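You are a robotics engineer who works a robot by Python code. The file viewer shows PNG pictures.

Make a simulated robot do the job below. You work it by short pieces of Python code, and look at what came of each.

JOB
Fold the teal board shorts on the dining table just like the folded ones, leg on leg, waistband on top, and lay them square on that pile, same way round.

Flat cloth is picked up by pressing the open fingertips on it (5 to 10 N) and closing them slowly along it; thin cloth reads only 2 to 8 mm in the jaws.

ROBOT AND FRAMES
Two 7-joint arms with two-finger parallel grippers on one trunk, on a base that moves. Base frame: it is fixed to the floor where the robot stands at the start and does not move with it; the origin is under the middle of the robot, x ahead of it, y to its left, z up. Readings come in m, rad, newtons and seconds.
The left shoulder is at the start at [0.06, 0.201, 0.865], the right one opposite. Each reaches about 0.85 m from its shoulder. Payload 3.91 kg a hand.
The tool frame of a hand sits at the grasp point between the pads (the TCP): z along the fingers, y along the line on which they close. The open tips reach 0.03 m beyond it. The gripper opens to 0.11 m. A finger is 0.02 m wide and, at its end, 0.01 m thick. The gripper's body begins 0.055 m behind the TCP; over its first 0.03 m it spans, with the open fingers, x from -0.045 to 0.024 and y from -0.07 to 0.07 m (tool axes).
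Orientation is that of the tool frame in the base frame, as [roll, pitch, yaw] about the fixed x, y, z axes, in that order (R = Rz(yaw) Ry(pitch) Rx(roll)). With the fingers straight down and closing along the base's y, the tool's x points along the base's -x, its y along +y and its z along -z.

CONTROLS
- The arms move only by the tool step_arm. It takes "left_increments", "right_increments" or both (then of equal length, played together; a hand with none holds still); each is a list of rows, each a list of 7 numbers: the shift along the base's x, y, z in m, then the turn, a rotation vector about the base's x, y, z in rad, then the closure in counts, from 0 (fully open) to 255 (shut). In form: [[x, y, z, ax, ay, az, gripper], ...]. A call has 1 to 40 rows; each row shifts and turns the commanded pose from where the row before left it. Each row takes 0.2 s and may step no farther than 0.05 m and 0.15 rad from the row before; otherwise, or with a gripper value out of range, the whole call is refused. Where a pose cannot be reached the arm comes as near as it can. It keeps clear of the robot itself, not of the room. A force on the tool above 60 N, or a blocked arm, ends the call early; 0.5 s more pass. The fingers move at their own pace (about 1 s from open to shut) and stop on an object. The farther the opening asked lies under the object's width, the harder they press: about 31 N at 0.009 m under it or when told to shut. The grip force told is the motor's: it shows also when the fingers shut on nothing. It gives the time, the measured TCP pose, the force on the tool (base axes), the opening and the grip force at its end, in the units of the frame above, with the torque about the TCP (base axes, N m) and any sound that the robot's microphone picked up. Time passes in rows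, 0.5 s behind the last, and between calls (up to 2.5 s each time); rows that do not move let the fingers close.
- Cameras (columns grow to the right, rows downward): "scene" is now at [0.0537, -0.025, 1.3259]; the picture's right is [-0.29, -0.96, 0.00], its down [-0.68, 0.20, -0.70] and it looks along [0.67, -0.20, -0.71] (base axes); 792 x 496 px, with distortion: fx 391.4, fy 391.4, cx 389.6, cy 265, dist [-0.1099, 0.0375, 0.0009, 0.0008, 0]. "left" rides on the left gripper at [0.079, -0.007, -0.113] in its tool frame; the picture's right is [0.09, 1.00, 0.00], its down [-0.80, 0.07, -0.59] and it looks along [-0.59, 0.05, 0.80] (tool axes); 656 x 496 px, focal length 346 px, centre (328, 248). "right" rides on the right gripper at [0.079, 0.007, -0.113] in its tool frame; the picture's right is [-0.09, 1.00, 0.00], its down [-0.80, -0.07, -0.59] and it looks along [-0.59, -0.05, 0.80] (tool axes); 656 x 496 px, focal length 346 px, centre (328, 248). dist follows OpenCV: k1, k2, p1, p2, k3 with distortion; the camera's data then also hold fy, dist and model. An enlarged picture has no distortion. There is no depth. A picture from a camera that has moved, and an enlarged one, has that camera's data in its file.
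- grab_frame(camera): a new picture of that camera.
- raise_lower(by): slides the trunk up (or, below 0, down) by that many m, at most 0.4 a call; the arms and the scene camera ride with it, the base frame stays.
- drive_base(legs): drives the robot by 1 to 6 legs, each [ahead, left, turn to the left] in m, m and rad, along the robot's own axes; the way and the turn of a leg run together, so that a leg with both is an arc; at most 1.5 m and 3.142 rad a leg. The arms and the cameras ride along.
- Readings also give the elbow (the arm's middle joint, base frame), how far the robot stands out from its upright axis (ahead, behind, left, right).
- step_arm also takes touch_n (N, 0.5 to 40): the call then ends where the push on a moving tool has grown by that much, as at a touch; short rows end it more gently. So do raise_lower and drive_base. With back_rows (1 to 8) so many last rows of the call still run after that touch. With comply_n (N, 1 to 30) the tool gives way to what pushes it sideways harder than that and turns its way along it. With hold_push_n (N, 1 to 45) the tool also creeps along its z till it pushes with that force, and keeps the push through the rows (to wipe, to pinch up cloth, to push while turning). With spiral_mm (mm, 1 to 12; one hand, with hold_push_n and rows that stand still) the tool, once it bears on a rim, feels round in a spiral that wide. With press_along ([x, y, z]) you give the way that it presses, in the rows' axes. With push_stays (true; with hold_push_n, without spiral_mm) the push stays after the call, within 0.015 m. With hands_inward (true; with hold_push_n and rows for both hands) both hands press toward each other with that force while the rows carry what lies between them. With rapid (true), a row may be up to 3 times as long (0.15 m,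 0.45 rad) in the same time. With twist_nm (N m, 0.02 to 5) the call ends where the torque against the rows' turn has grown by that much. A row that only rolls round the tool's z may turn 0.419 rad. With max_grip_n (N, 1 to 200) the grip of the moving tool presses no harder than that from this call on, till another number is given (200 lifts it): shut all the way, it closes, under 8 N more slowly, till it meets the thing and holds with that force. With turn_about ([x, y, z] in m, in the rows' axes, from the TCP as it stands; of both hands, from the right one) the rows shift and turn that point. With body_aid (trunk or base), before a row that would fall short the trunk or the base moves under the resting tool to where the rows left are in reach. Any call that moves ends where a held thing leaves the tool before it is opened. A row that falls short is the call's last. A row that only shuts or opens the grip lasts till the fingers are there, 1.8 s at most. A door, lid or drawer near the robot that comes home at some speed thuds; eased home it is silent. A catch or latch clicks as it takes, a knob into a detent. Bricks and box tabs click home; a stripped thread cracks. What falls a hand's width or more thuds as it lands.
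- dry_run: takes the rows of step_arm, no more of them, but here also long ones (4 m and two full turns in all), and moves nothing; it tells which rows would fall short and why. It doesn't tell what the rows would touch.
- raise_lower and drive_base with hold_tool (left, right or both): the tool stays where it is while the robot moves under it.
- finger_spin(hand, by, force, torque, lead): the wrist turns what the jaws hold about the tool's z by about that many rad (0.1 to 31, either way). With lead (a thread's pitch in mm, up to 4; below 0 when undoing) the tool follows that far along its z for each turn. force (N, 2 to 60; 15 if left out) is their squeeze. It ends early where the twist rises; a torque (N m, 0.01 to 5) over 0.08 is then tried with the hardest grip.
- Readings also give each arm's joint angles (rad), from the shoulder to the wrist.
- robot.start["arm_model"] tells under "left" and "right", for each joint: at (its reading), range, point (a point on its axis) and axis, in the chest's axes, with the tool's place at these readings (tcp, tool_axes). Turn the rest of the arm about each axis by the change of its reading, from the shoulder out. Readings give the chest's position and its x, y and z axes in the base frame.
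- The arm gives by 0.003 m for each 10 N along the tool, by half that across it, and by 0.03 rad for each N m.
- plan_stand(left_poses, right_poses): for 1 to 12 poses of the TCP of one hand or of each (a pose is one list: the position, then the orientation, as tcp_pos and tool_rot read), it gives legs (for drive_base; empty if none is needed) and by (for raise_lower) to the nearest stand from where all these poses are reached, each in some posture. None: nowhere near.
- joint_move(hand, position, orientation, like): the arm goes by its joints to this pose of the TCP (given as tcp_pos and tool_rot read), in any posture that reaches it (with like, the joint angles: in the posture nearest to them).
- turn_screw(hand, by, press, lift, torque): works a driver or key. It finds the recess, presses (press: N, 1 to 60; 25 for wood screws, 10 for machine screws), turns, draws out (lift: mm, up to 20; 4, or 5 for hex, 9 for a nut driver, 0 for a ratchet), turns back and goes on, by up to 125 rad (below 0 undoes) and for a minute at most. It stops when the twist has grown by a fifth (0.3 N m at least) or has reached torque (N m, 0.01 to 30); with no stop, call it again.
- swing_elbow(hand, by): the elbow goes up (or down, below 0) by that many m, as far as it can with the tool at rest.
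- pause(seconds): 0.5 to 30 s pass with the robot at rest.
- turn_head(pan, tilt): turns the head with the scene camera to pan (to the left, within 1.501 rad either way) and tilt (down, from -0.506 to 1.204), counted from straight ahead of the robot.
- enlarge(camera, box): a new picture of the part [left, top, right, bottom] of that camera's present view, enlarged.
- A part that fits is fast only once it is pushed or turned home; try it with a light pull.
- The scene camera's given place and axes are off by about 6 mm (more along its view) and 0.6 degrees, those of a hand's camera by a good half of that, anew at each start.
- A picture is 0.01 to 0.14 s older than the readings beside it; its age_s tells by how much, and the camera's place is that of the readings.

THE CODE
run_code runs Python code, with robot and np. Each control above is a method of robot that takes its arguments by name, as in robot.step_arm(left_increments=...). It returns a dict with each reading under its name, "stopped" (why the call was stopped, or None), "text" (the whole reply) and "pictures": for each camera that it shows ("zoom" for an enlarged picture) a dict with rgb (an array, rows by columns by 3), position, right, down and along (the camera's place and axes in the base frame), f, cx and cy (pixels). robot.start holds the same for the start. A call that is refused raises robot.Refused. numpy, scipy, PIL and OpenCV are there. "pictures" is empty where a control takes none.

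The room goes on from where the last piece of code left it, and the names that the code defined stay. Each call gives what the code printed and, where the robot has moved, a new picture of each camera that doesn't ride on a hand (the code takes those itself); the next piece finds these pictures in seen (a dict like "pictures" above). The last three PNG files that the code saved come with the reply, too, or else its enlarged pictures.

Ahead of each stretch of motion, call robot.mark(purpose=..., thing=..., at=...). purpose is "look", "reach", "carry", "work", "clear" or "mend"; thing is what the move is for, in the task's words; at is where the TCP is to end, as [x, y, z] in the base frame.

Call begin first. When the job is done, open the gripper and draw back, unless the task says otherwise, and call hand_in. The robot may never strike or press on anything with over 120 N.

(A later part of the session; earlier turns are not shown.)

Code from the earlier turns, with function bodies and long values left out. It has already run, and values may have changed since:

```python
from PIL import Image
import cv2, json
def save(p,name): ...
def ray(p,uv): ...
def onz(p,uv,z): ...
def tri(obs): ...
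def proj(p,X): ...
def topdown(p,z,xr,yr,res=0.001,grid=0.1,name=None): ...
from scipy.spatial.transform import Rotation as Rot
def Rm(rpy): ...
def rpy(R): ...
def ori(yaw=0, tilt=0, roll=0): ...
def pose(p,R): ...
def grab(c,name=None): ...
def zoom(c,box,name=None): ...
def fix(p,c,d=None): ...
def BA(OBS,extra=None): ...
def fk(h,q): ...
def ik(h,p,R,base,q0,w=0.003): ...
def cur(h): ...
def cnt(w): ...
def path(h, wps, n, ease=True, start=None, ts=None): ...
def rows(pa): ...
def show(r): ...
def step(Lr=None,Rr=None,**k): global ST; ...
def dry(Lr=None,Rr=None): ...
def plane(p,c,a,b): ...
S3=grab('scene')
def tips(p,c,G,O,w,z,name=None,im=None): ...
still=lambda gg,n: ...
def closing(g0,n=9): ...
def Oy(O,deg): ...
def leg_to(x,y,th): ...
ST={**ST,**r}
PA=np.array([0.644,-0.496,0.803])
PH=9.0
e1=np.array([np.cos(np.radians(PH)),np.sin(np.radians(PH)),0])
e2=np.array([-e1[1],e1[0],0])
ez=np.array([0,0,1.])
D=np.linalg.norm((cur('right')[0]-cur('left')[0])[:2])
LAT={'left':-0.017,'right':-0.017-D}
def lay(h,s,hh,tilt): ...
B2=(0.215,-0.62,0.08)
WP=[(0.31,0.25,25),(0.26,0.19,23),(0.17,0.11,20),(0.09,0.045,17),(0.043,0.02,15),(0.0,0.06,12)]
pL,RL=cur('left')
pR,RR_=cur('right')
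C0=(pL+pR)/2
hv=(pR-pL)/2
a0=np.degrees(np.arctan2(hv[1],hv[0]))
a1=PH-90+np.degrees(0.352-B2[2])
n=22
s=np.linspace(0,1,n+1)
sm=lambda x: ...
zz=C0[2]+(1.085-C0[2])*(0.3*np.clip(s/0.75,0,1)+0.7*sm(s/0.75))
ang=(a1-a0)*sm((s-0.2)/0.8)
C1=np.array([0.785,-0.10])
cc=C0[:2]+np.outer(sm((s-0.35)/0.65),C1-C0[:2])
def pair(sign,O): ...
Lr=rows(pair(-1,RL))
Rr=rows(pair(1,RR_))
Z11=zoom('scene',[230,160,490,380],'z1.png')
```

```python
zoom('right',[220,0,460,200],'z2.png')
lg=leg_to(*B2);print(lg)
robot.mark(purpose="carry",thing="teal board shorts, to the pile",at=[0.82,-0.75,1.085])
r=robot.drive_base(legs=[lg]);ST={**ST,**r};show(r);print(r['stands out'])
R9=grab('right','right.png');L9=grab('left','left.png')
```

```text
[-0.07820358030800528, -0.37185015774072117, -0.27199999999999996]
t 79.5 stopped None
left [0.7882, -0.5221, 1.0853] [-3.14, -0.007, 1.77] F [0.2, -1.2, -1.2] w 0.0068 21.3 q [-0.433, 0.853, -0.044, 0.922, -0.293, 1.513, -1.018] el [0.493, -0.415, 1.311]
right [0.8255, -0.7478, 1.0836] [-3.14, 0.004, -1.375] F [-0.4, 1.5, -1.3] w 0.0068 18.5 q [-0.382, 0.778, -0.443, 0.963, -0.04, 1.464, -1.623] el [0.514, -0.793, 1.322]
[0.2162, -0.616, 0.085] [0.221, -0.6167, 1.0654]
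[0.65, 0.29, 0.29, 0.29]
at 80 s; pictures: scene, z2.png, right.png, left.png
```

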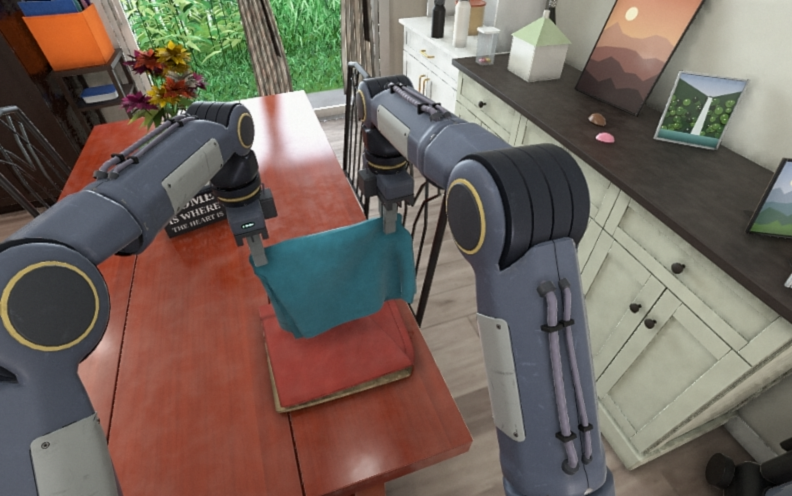

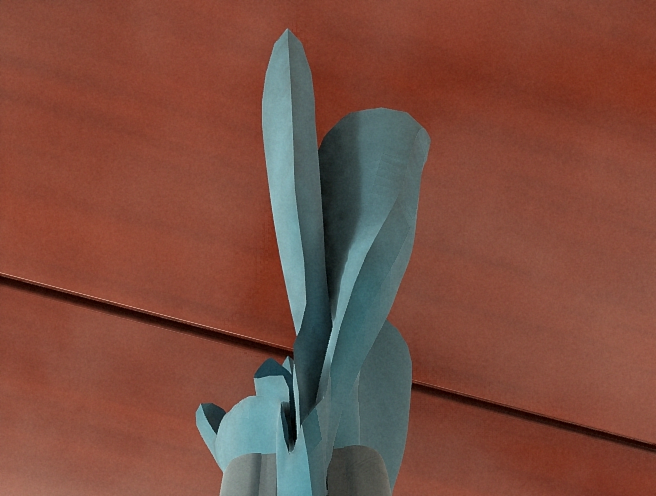

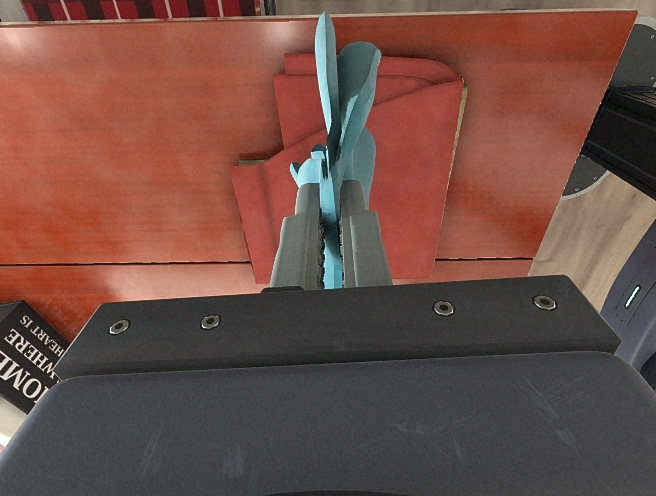

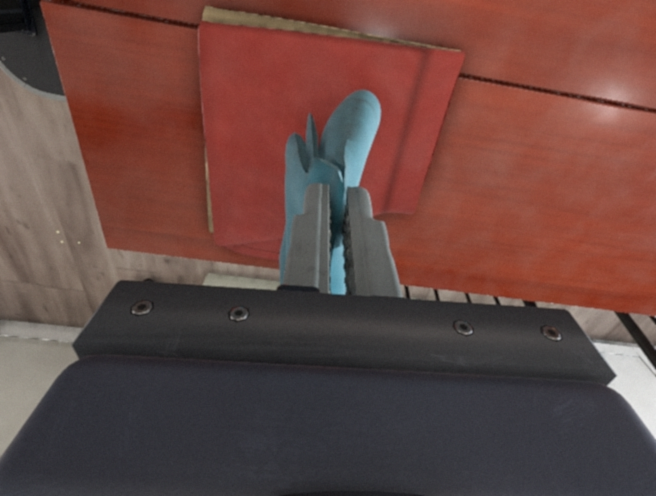

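```python
S9=grab('scene');fL,fR,fS=fix(L9,'l'),fix(R9,'r'),fix(S9,'s')
print('red near-left',tri([(fL,(200,25)),(fR,(433,277)),(fS,(279,407))]),onz(fL,(200,25),0.80))
print('red near-right',tri([(fL,(214,243)),(fR,(463,80)),(fS,(413,366))]),onz(fR,(463,80),0.80))
print('red far-left',tri([(fL,(464,53)),(fR,(255,283))]),onz(fL,(464,53),0.798))
print('red waist right',tri([(fL,(413,213)),(fR,(232,167))]))
print('chair top corner',tri([(fix(S3,'s'),(583,117)),(fix(seen['scene'],'s') if False else fix(grab('scene'),'s'),(0,0))]) if False else '')
Zc=dict(Z11)
Sm=dict(S9);Sm.update({k:Z11[k] for k in ('position','right','down','along')})
print('chair',tri([(fix(S3,'s'),(583,117)),(fix(Sm,'s'),(717,215))]))
Z12=zoom('scene',[230,200,460,420],'z1.png');fZ=fix(Z12,'s')
zoom('left',[250,70,420,210],'z2.png')
topdown(fR,0.80,(0.58,1.02),(-0.88,-0.38),res=0.0006,grid=0.05,name='top.png')
```

```text
red near-left (array([ 0.6456, -0.4986,  0.803 ]), [0.006417293871543194, 0.003671114129712937, 0.004957550321096152]) [ 0.6501 -0.5026  0.8   ]
red near-right (array([ 0.6857, -0.7666,  0.7943]), [0.001460286827568664, 0.0008469805009495146, 0.0011113302495519002]) [ 0.6874 -0.7667  0.8   ]
red far-left (array([ 0.9098, -0.4516,  0.7981]), [0.00011237350751922671, 0.00011237350751947983]) [ 0.9097 -0.4516  0.798 ]
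red waist right (array([ 0.9372, -0.6397,  0.7962]), [0.0021755155817620997, 0.0021755155817623785])
chair top corner 
chair (array([ 0.9899, -0.9262,  1.0016]), [0.0025655884013312566, 0.002565588401331238])
at 80 s; pictures: z1.png, z2.png, top.png
```

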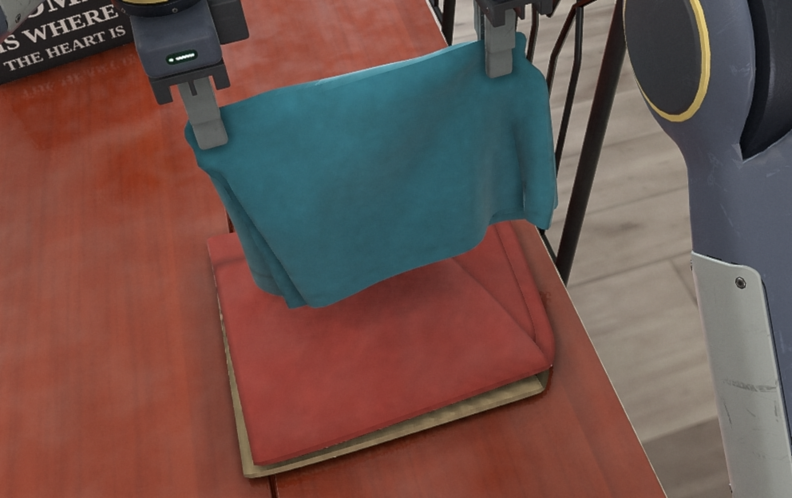

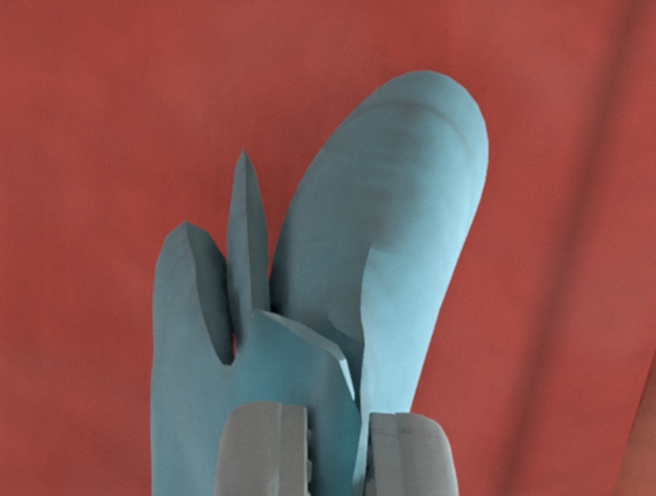

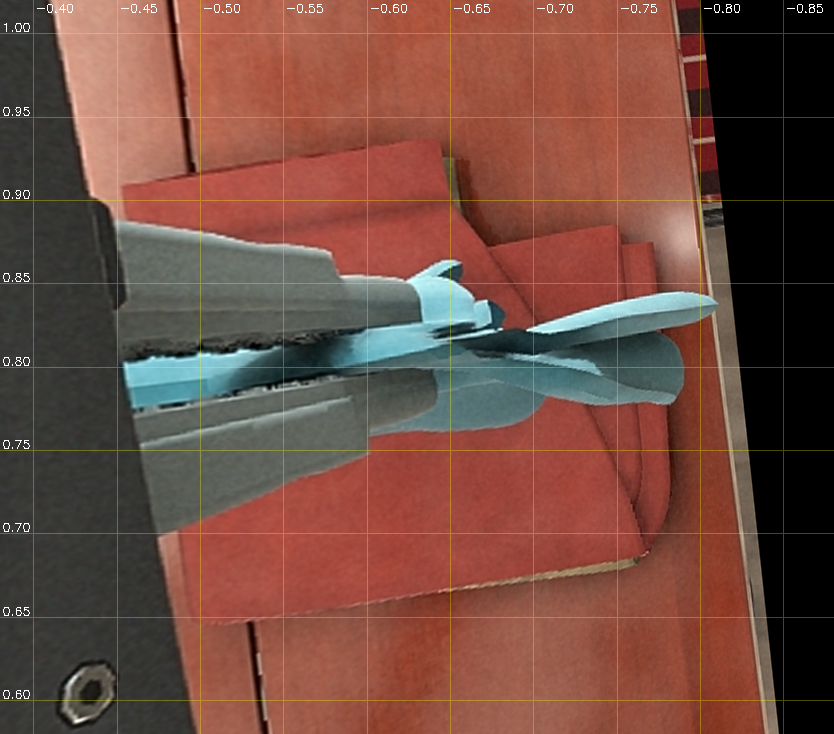

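```python
def layw(h,s,hh,tilt,k=1.0):
    p,O=lay(h,s+(0.011*k if h=='right' else 0),hh,tilt);return (p,O,255)
W=[(0.255,0.25,14,0),(0.298,0.238,24,0),(0.26,0.185,23,0.2),(0.17,0.10,20,0.6),(0.10,0.047,17,0.9),(0.062,0.027,15,1)]
ts=[0.17,0.30,0.46,0.70,0.88,1.0]
Lr=rows(path('left',[layw('left',*w) for w in W],38,ts=ts));Rr=rows(path('right',[layw('right',*w) for w in W],38,ts=ts))
d_=robot.dry_run(left_increments=Lr,right_increments=Rr)['text'];print(d_)
if 'every row' in d_:
    robot.mark(purpose="carry",thing="teal board shorts, lay them on the pile",at=[float(v) for v in layw('right',0.04,0.02,15)[0]])
    r=step(Lr,Rr)
    R9=grab('right','right.png');L9=grab('left','left.png')
    Z12=zoom('scene',[220,260,460,430],'z1.png')
```

```text
max step 0.0182 0.042
max step 0.0177 0.042
every row is in reach
t 88.3 stopped None
left [0.7001, -0.5043, 0.8599] [2.88, 0.007, 1.758] F [1.1, -1.0, 0.2] w 0.0065 20.9 q [-0.548, 0.866, -0.297, 1.826, -0.559, 0.4, -0.639] el [0.484, -0.442, 1.317]
right [0.7469, -0.728, 0.8596] [-2.876, -0.003, -1.384] F [0.9, 1.2, 0.3] w 0.0072 19.1 q [-0.422, 0.824, -0.449, 1.805, -0.084, 0.335, -1.499] el [0.519, -0.776, 1.316]
[0.2162, -0.6161, 0.085] [0.2206, -0.6164, 1.0649]
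>> left joints allow a turn about the tool's z of: [2.793, -5.061]
>> right joints allow a turn about the tool's z of: [5.585, -2.269]
at 88 s; pictures: scene, right.png, left.png, z1.png
```

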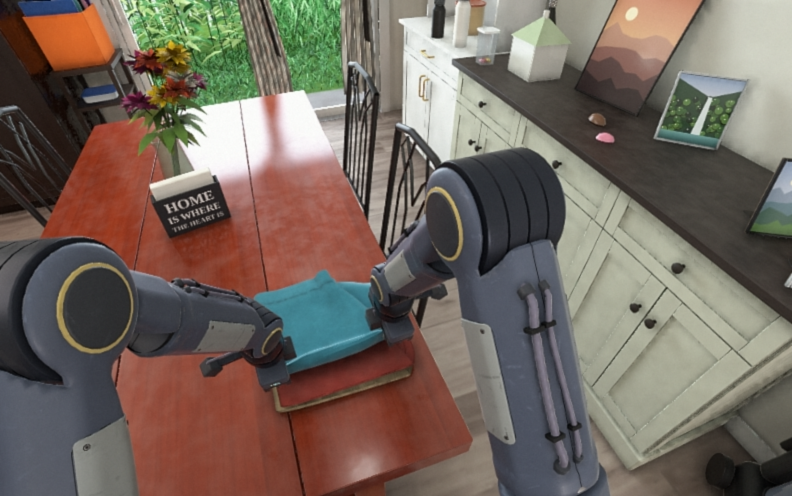

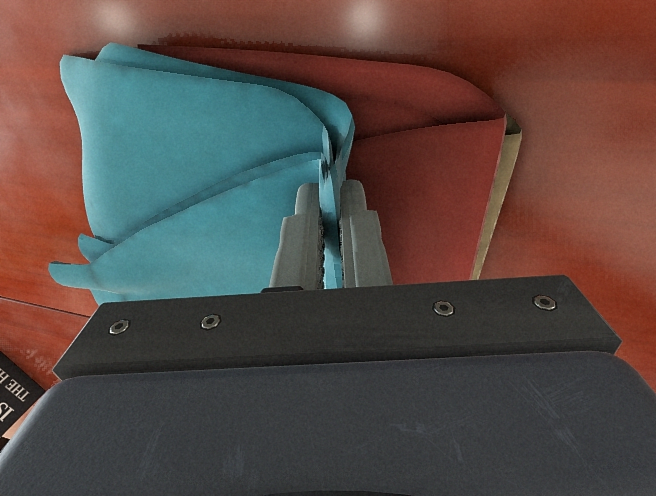

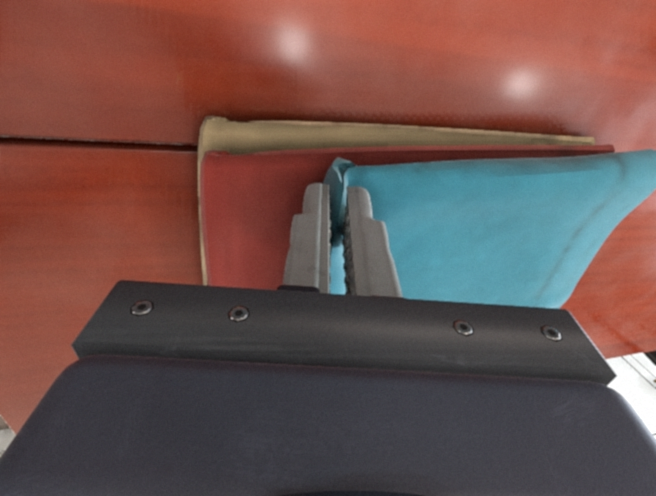

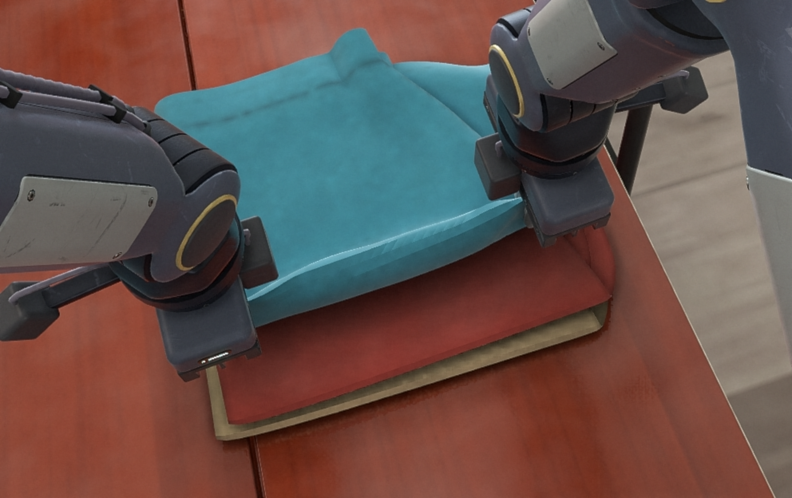

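```python
RED=np.array([[0.645,-0.497],[0.909,-0.451],[0.939,-0.640],[0.898,-0.648],[0.872,-0.675],[0.888,-0.750],[0.877,-0.768],[0.686,-0.768]])
def tdp(p,c,z,name,xr=(0.58,1.04),yr=(-0.86,-0.38),res=0.0006):
    im=topdown(fix(p,c),z,xr,yr,res=res,grid=0.05)
    q=np.stack([(yr[1]-RED[:,1])/res,(xr[1]-RED[:,0])/res],1)
    cv2.polylines(im,[np.round(q).astype(np.int32)],True,(255,255,255),1)
    Image.fromarray(im).save(name)
tdp(Z12,'s',0.812,'top.png');tdp(R9,'r',0.805,'top2.png')
zoom('right',[30,200,230,340],'z2.png')
def pf(X): X=np.array(X)-PA;return np.round([X@e1,X@e2,X[2]+PA[2]],4)
fZ,fR,fL=fix(Z12,'s'),fix(R9,'r'),fix(L9,'l')
print('waist left',pf(onz(fZ,(158,102),0.812)),pf(onz(fL,(660,152),0.812)))
X,e=tri([(fZ,(362,29)),(fR,(49,265))]);print('waist right',pf(X),e)
print('hem corners',pf(onz(fR,(62,56),0.797)),pf(onz(fR,(103,43),0.793)))
print([pf(np.r_[q,0.8])[:2] for q in RED])
```

```text
waist left [0.2905 0.0075 0.812 ] [0.2926 0.0042 0.812 ]
waist right [ 0.2964 -0.1694  0.8301] [0.0017752995652676527, 0.0017752995652680458]
hem corners [ 0.2335 -0.3036  0.797 ] [ 0.206  -0.3086  0.793 ]
[array([ 0.0008, -0.0011]), array([0.2688, 0.003 ]), array([ 0.2688, -0.1884]), array([ 0.2271, -0.1899]), array([ 0.1972, -0.2125]), array([ 0.2013, -0.289 ]), array([ 0.1876, -0.3051]), array([-0.0011, -0.2752])]
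at 88 s; pictures: top.png, top2.png, z2.png
```

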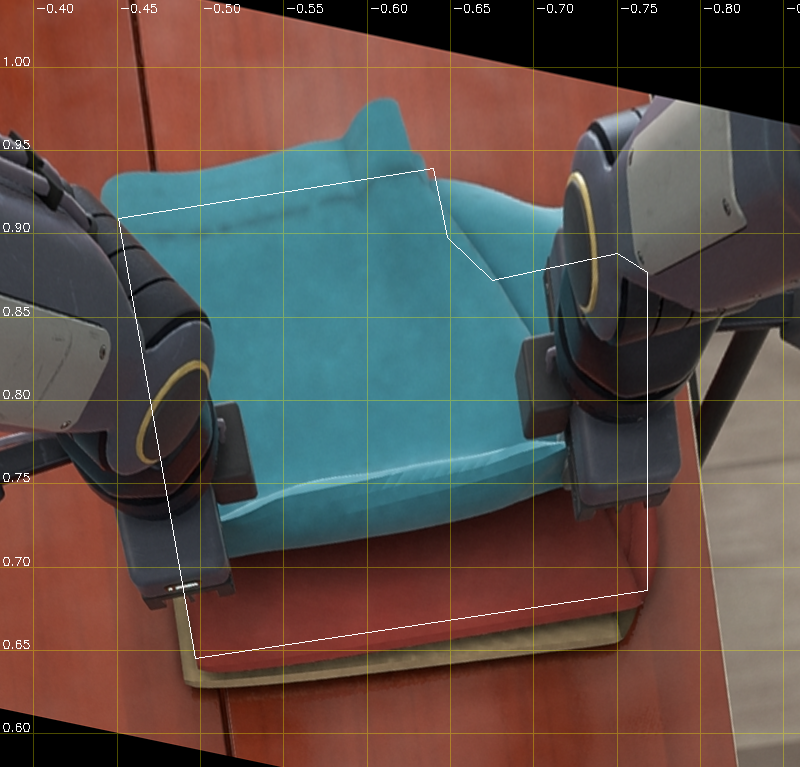

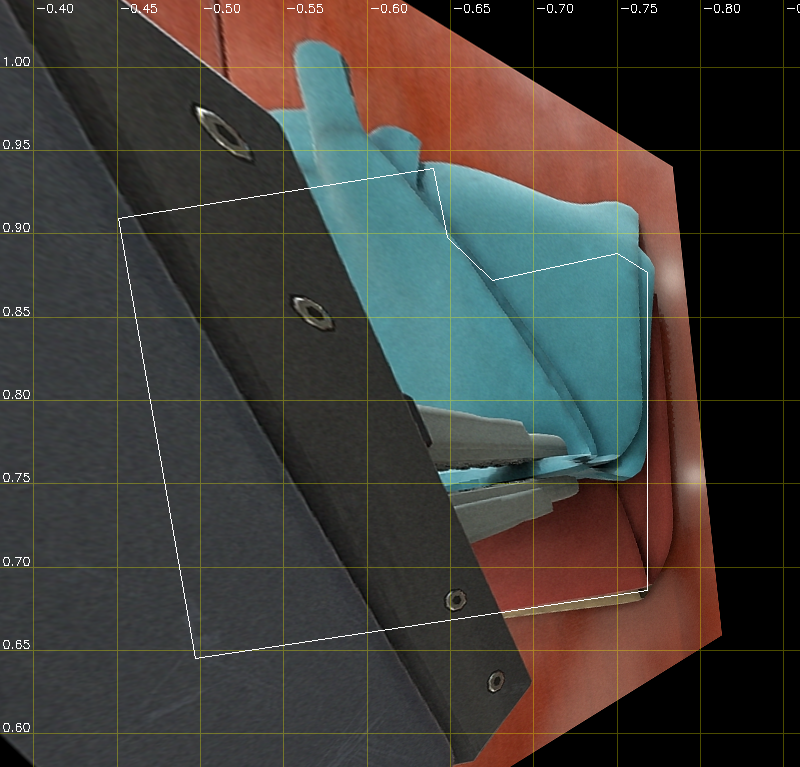

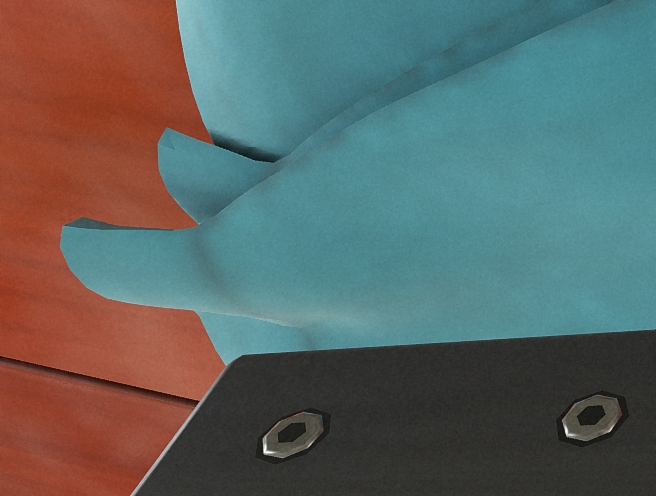

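```python
robot.mark(purpose="carry",thing="teal board shorts, square on the pile",at=[float(v) for v in layw('right',0.033,0.019,15)[0]])
Lr=rows(path('left',[layw('left',0.033,0.019,15)],6));Rr=rows(path('right',[layw('right',0.033,0.019,15)],6))
r=step(Lr,Rr)
R9=grab('right');L9=grab('left')
print('waist left',pf(onz(fix(zoom('scene',[220,260,460,430]),'s'),(158,102),0.812)))
robot.mark(purpose="clear",thing="teal board shorts, let go",at=[float(v) for v in layw('right',-0.015,0.075,12)[0]])
g6=cnt(0.045)
r=step([[0,0,0,0,0,0,g6]],[[0,0,0,0,0,0,g6]])
def lw(h,s,hh,t,gg): p,O,_=layw(h,s,hh,t);return (p,O,gg)
Lr=rows(path('left',[lw('left',0.012,0.032,15,g6),lw('left',-0.012,0.08,11,g6)],9,ts=[0.45,1]));Rr=rows(path('right',[lw('right',0.010,0.034,15,g6),lw('right',-0.015,0.08,11,g6)],9,ts=[0.45,1]))
r=step(Lr,Rr)
R10=grab('right','right.png');L10=grab('left','left.png')
Z13=zoom('scene',[220,260,460,430],'z1.png')
```

```text
max step 0.0064 0.0
max step 0.0065 0.001
t 90.0 stopped None
left [0.6716, -0.5091, 0.8521] [2.873, 0.009, 1.759] F [2.6, -0.7, 3.5] w 0.0072 21.8 q [-0.628, 0.866, -0.358, 1.929, -0.579, 0.311, -0.562] el [0.474, -0.46, 1.323]
right [0.7181, -0.7323, 0.852] [-2.88, -0.014, -1.384] F [2.2, 1.6, 2.4] w 0.0072 20.0 q [-0.459, 0.806, -0.476, 1.913, -0.098, 0.258, -1.475] el [0.511, -0.772, 1.322]
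[0.2162, -0.6161, 0.085] [0.2204, -0.6165, 1.065]
>> left joints allow a turn about the tool's z of: [2.967, -5.061]
>> right joints allow a turn about the tool's z of: [5.585, -2.443]
waist left [0.2907 0.0074 0.812 ]
t 91.4 stopped None
left [0.6717, -0.5089, 0.8523] [2.871, 0.009, 1.759] F [-0.2, 0.0, 0.4] w 0.0448 0.1 q [-0.632, 0.866, -0.361, 1.93, -0.579, 0.307, -0.56] el [0.473, -0.46, 1.323]
right [0.7179, -0.7322, 0.8517] [-2.88, -0.012, -1.384] F [-0.2, 0.0, 0.3] w 0.0452 0.1 q [-0.457, 0.806, -0.476, 1.913, -0.098, 0.257, -1.475] el [0.511, -0.772, 1.322]
[0.2161, -0.6161, 0.085] [0.2202, -0.6166, 1.0649]
>> left joints allow a turn about the tool's z of: [2.967, -5.061]
>> right joints allow a turn about the tool's z of: [5.585, -2.443]
max step 0.0131 0.018
max step 0.0125 0.018
t 93.7 stopped None
left [0.6276, -0.5156, 0.9107] [2.955, 0.005, 1.758] F [0.2, -0.6, 0.2] w 0.0448 0.1 q [-0.642, 0.653, -0.26, 2.011, -0.511, 0.531, -0.618] el [0.426, -0.42, 1.36]
right [0.6723, -0.7409, 0.911] [-2.955, -0.009, -1.382] F [-0.1, 0.3, 0.1] w 0.0452 0.1 q [-0.581, 0.597, -0.543, 2.016, -0.143, 0.456, -1.443] el [0.453, -0.796, 1.364]
[0.2162, -0.6161, 0.085] [0.2199, -0.6165, 1.0649]
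>> left joints allow a turn about the tool's z of: [2.793, -5.061]
>> right joints allow a turn about the tool's z of: [5.585, -2.269]
at 94 s; pictures: scene, right.png, left.png, z1.png
```

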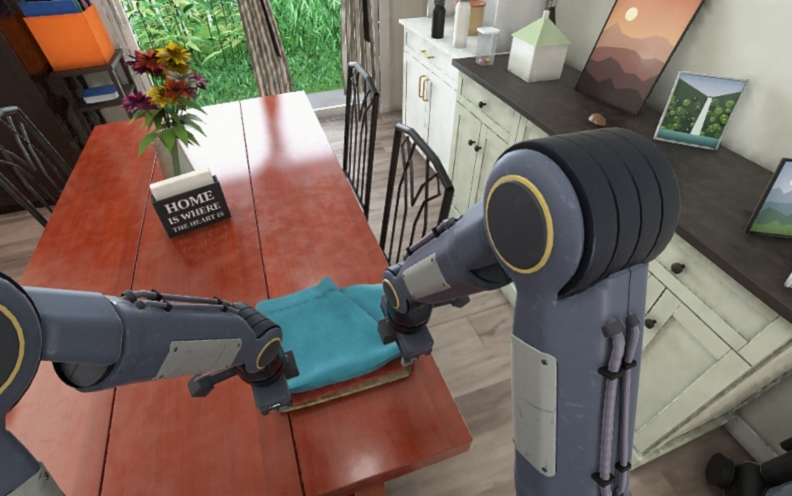

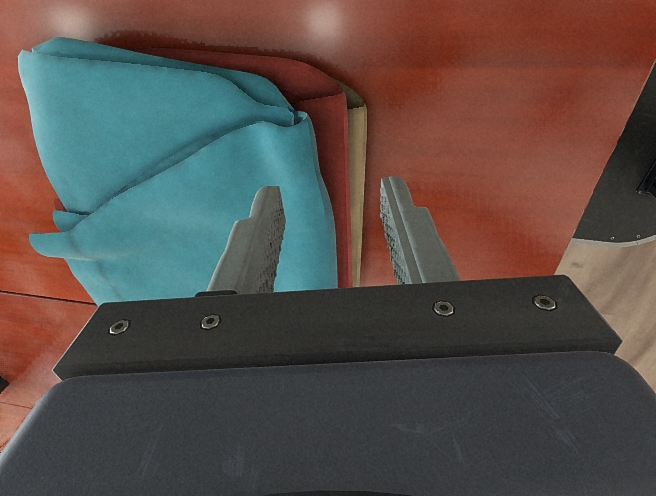

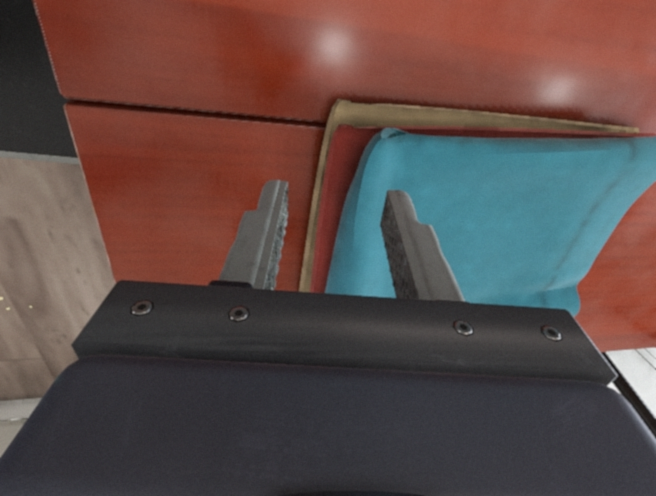

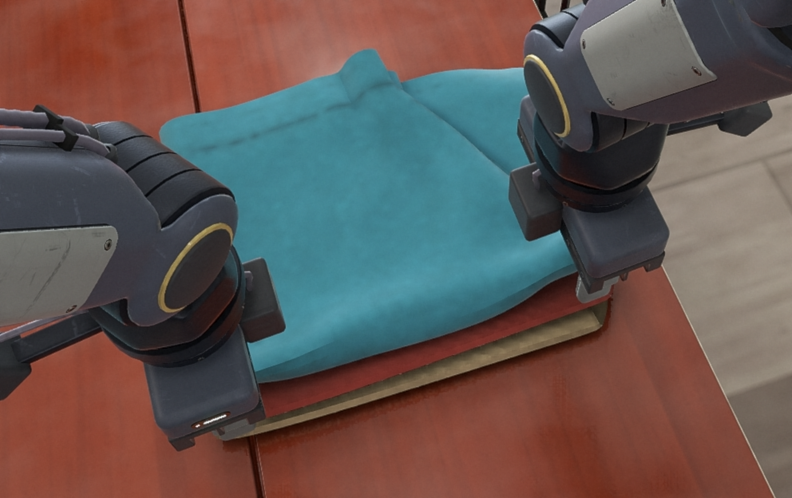

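```python
tdp(Z13,'s',0.815,'top.png');tdp(R10,'r',0.808,'top2.png');tdp(L10,'l',0.812,'top3.png')
fZ,fR,fL=fix(Z13,'s'),fix(R10,'r'),fix(L10,'l')
print('waist left',pf(onz(fZ,(161,128),0.812)))
X,e=tri([(fZ,(370,49)),(fR,(29,236))]);print('waist right',pf(X),e)
print('hem corners',pf(onz(fR,(19,52),0.797)),pf(onz(fR,(55,38),0.793)))
print('fold left',pf(onz(fL,(383,130),0.815)),'red',pf(onz(fL,(338,125),0.80)),'fold right',pf(onz(fR,(307,113),0.815)),'red',pf(onz(fR,(345,93),0.80)))
```

```text
waist left [0.2615 0.0086 0.812 ]
waist right [ 0.2719 -0.17    0.8292] [0.001715764660178005, 0.0017157646601780705]
hem corners [ 0.2245 -0.3043  0.797 ] [ 0.1947 -0.311   0.793 ]
fold left [ 0.0313 -0.0015  0.815 ] red [ 0.0058 -0.0047  0.8   ] fold right [ 0.02   -0.2681  0.815 ] red [-0.0008 -0.2756  0.8   ]
at 94 s; pictures: top.png, top2.png, top3.png
```

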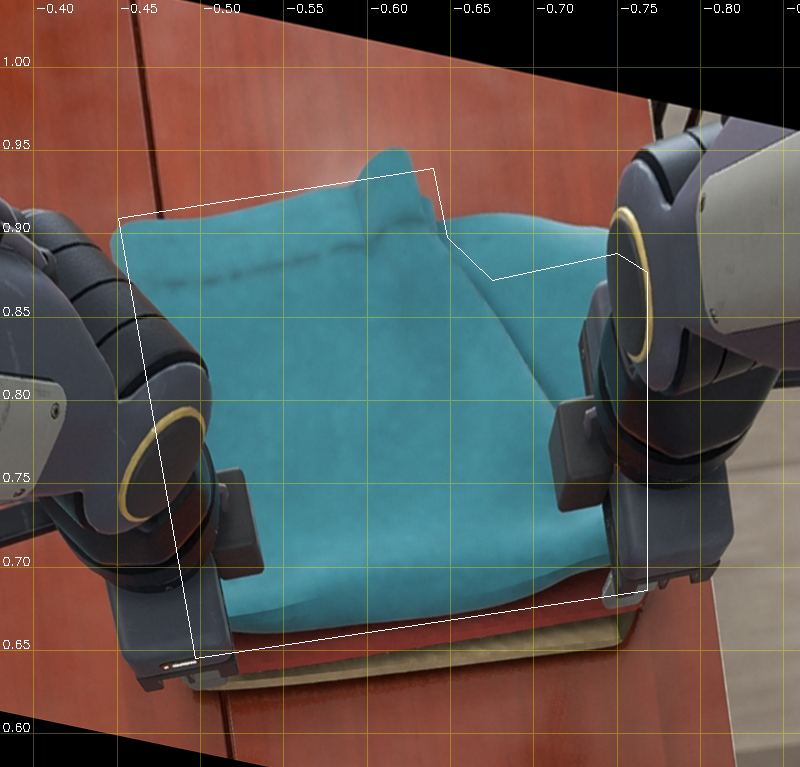

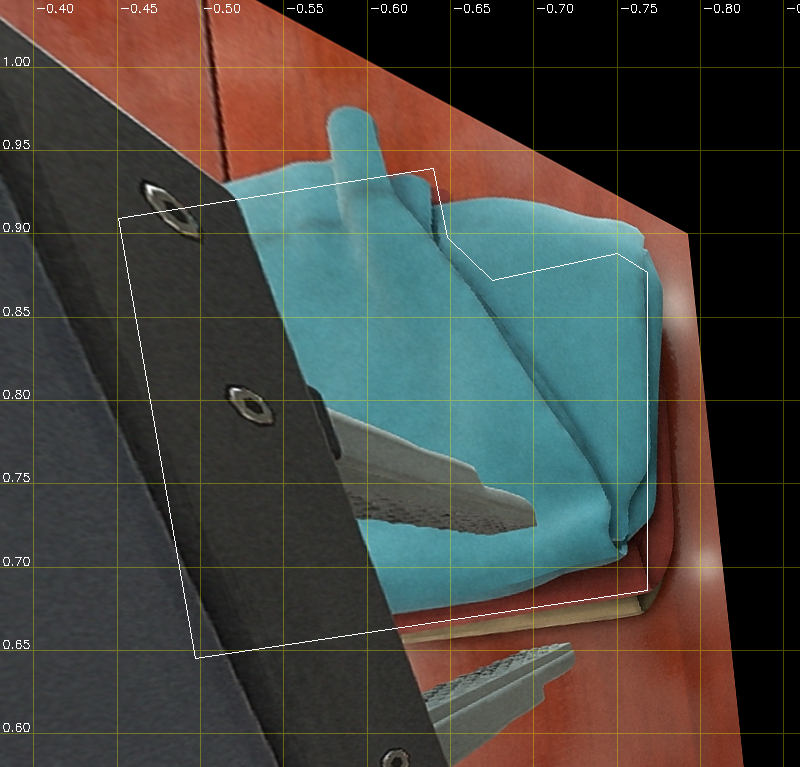

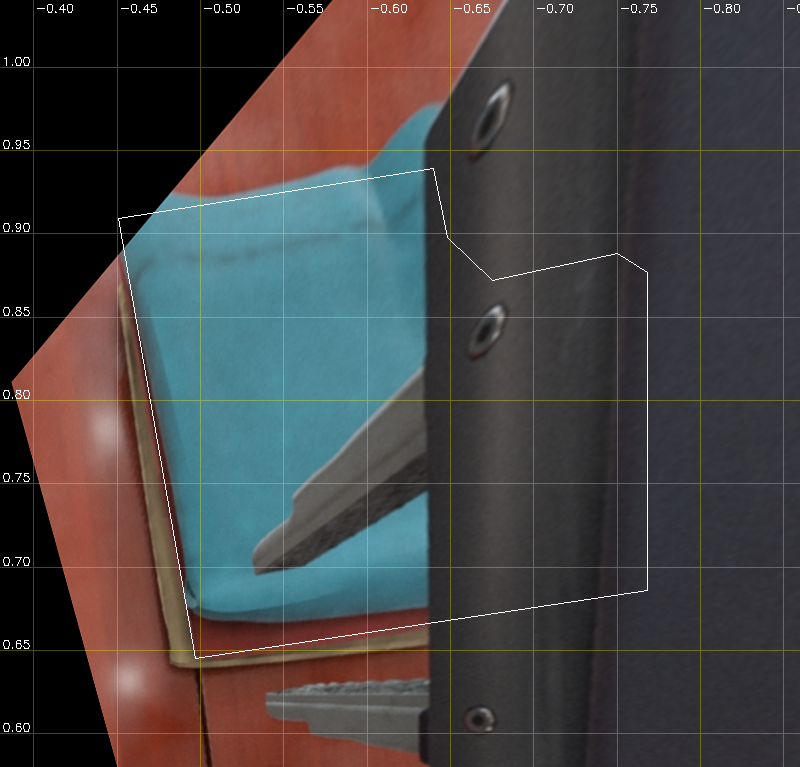

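```python
Za=zoom('scene',[280,262,380,325],'z1.png');Zb=zoom('right',[10,180,130,270],'z2.png');Zc=zoom('left',[500,220,640,326],'z3.png')
```

```text
at 94 s; pictures: z1.png, z2.png, z3.png
```

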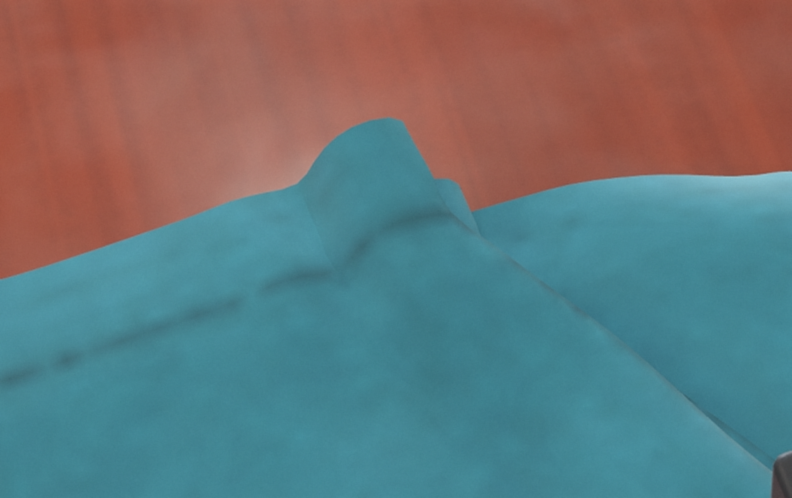

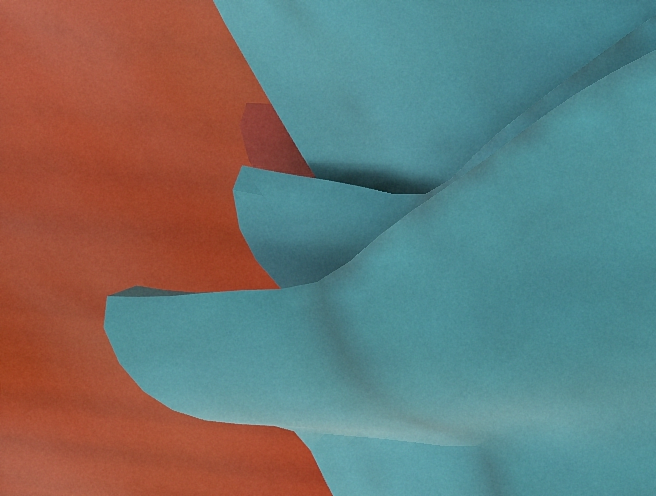

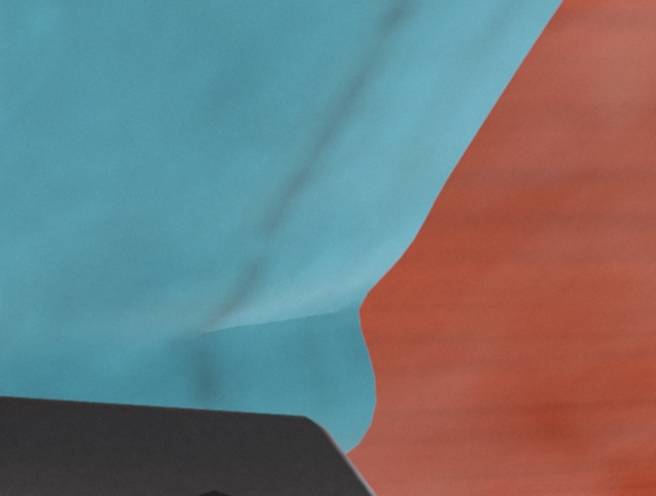

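```python
pL,_=cur('left');pR,_=cur('right')
eL=pL+np.array([-0.04,0.09,0.13]);eR=pR+np.array([-0.04,-0.11,0.13])
Lr=rows(path('left',[(eL,ori(PH-90),0)],10));Rr=rows(path('right',[(eR,ori(PH+90),0)],10))
d_=robot.dry_run(left_increments=Lr,right_increments=Rr)['text'];print(d_)
if 'every row' in d_:
    robot.mark(purpose="clear",thing="hands clear of the pile",at=eR.tolist())
    r=step(Lr,Rr)
    R11=grab('right');L11=grab('left')
    Z14=zoom('scene',[220,260,460,430],'z1.png');tdp(Z14,'s',0.812,'top.png');save(R11,'right.png')
```

```text
max step 0.0212 0.025
max step 0.0227 0.025
every row is in reach
t 96.3 stopped None
left [0.5883, -0.4256, 1.0406] [-3.136, 0.002, 1.73] F [0.1, -0.5, -0.2] w 0.1098 0.1 q [-0.443, 0.243, -0.161, 1.918, -0.328, 1.11, -1.045] el [0.327, -0.325, 1.385]
right [0.6325, -0.8507, 1.0413] [-3.135, 0.0, -1.417] F [-0.2, 0.1, -0.2] w 0.1098 0.1 q [-0.555, 0.183, -0.628, 1.885, -0.274, 1.093, -1.58] el [0.354, -0.891, 1.388]
[0.2162, -0.6161, 0.085] [0.2196, -0.6165, 1.0649]
>> left joints allow a turn about the tool's z of: [2.094, -5.411]
>> right joints allow a turn about the tool's z of: [5.934, -1.396]
at 96 s; pictures: scene, z1.png, top.png, right.png
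```

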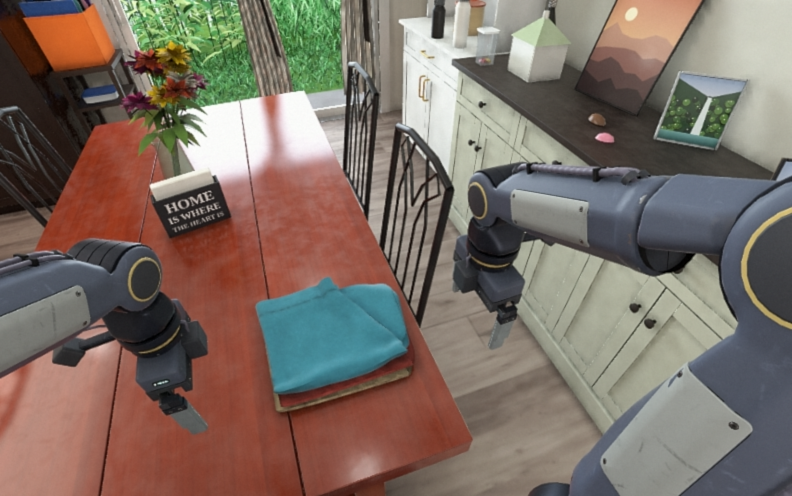

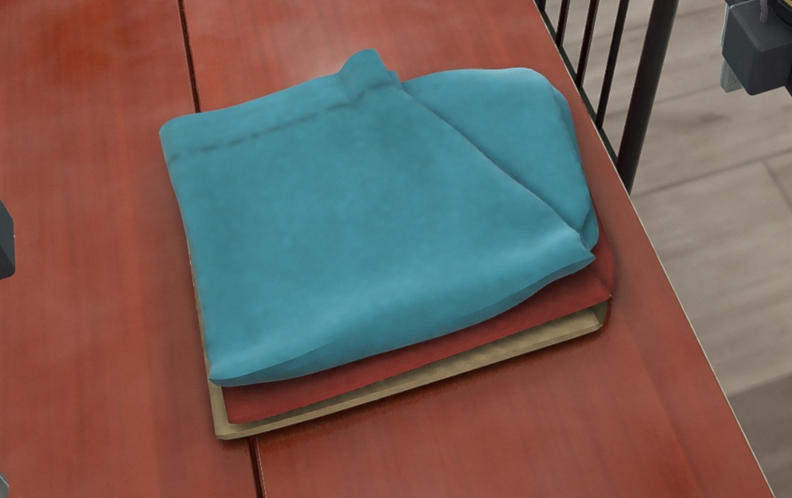

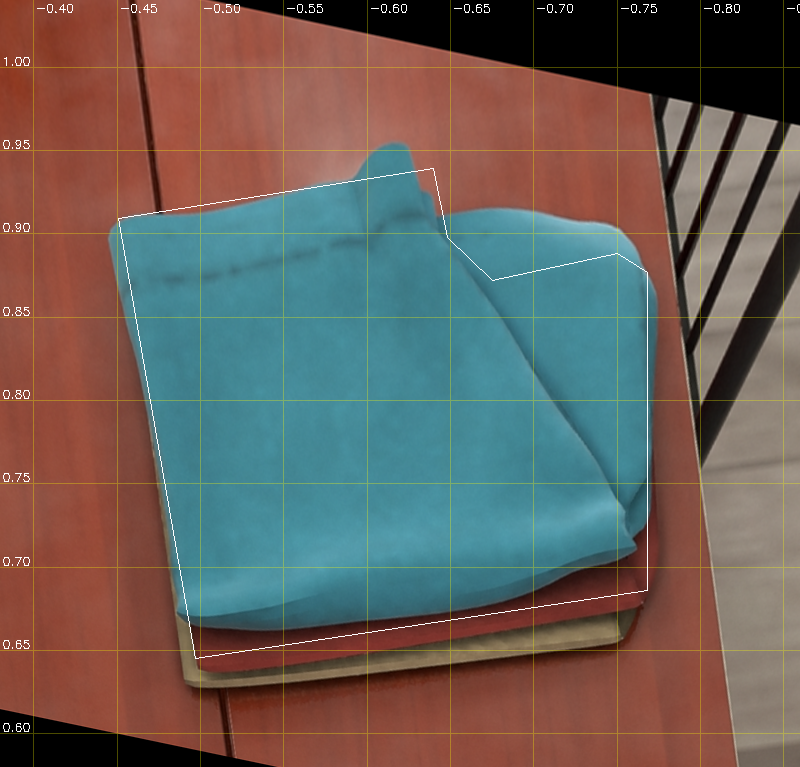

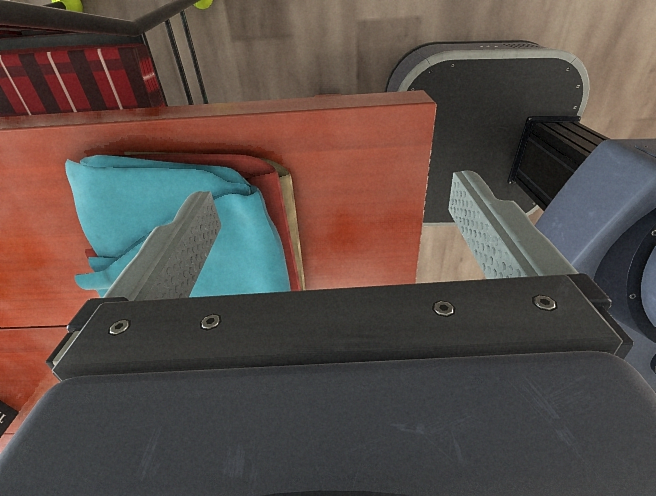

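```python
xr=(0.58,1.04);yr=(-0.86,-0.38);res=0.001
im=topdown(fix(Z14,'s'),0.812,xr,yr,res=res,grid=0).astype(int)
m=(im[...,2]>im[...,0]+25)&(im[...,1]>im[...,0]+20)
rm=np.zeros(m.shape,np.uint8);cv2.fillPoly(rm,[np.round(np.stack([(yr[1]-RED[:,1])/res,(xr[1]-RED[:,0])/res],1)).astype(np.int32)],1);rm=rm>0
c=lambda k:np.array([xr[1]-np.nonzero(k)[0].mean()*res,yr[1]-np.nonzero(k)[1].mean()*res])
print('centre offset',c(m)-c(rm),'IoU',(m&rm).sum()/(m|rm).sum(),'areas',m.sum()*1e-6,rm.sum()*1e-6)
print('red near-right now/before',onz(fix(Z14,'s'),(612,297),0.80),onz(fix(Z12,'s'),(612,297),0.80))
```

```text
centre offset [ 0.0107 -0.0018] IoU 0.881524279407946 areas 0.07270299999999999 0.072212
red near-right now/before [ 0.6837 -0.7681  0.8   ] [ 0.6841 -0.768   0.8   ]
at 96 s; pictures: none, as the robot has not moved
```

Request:
hand_in()

```text
Handed in.
```

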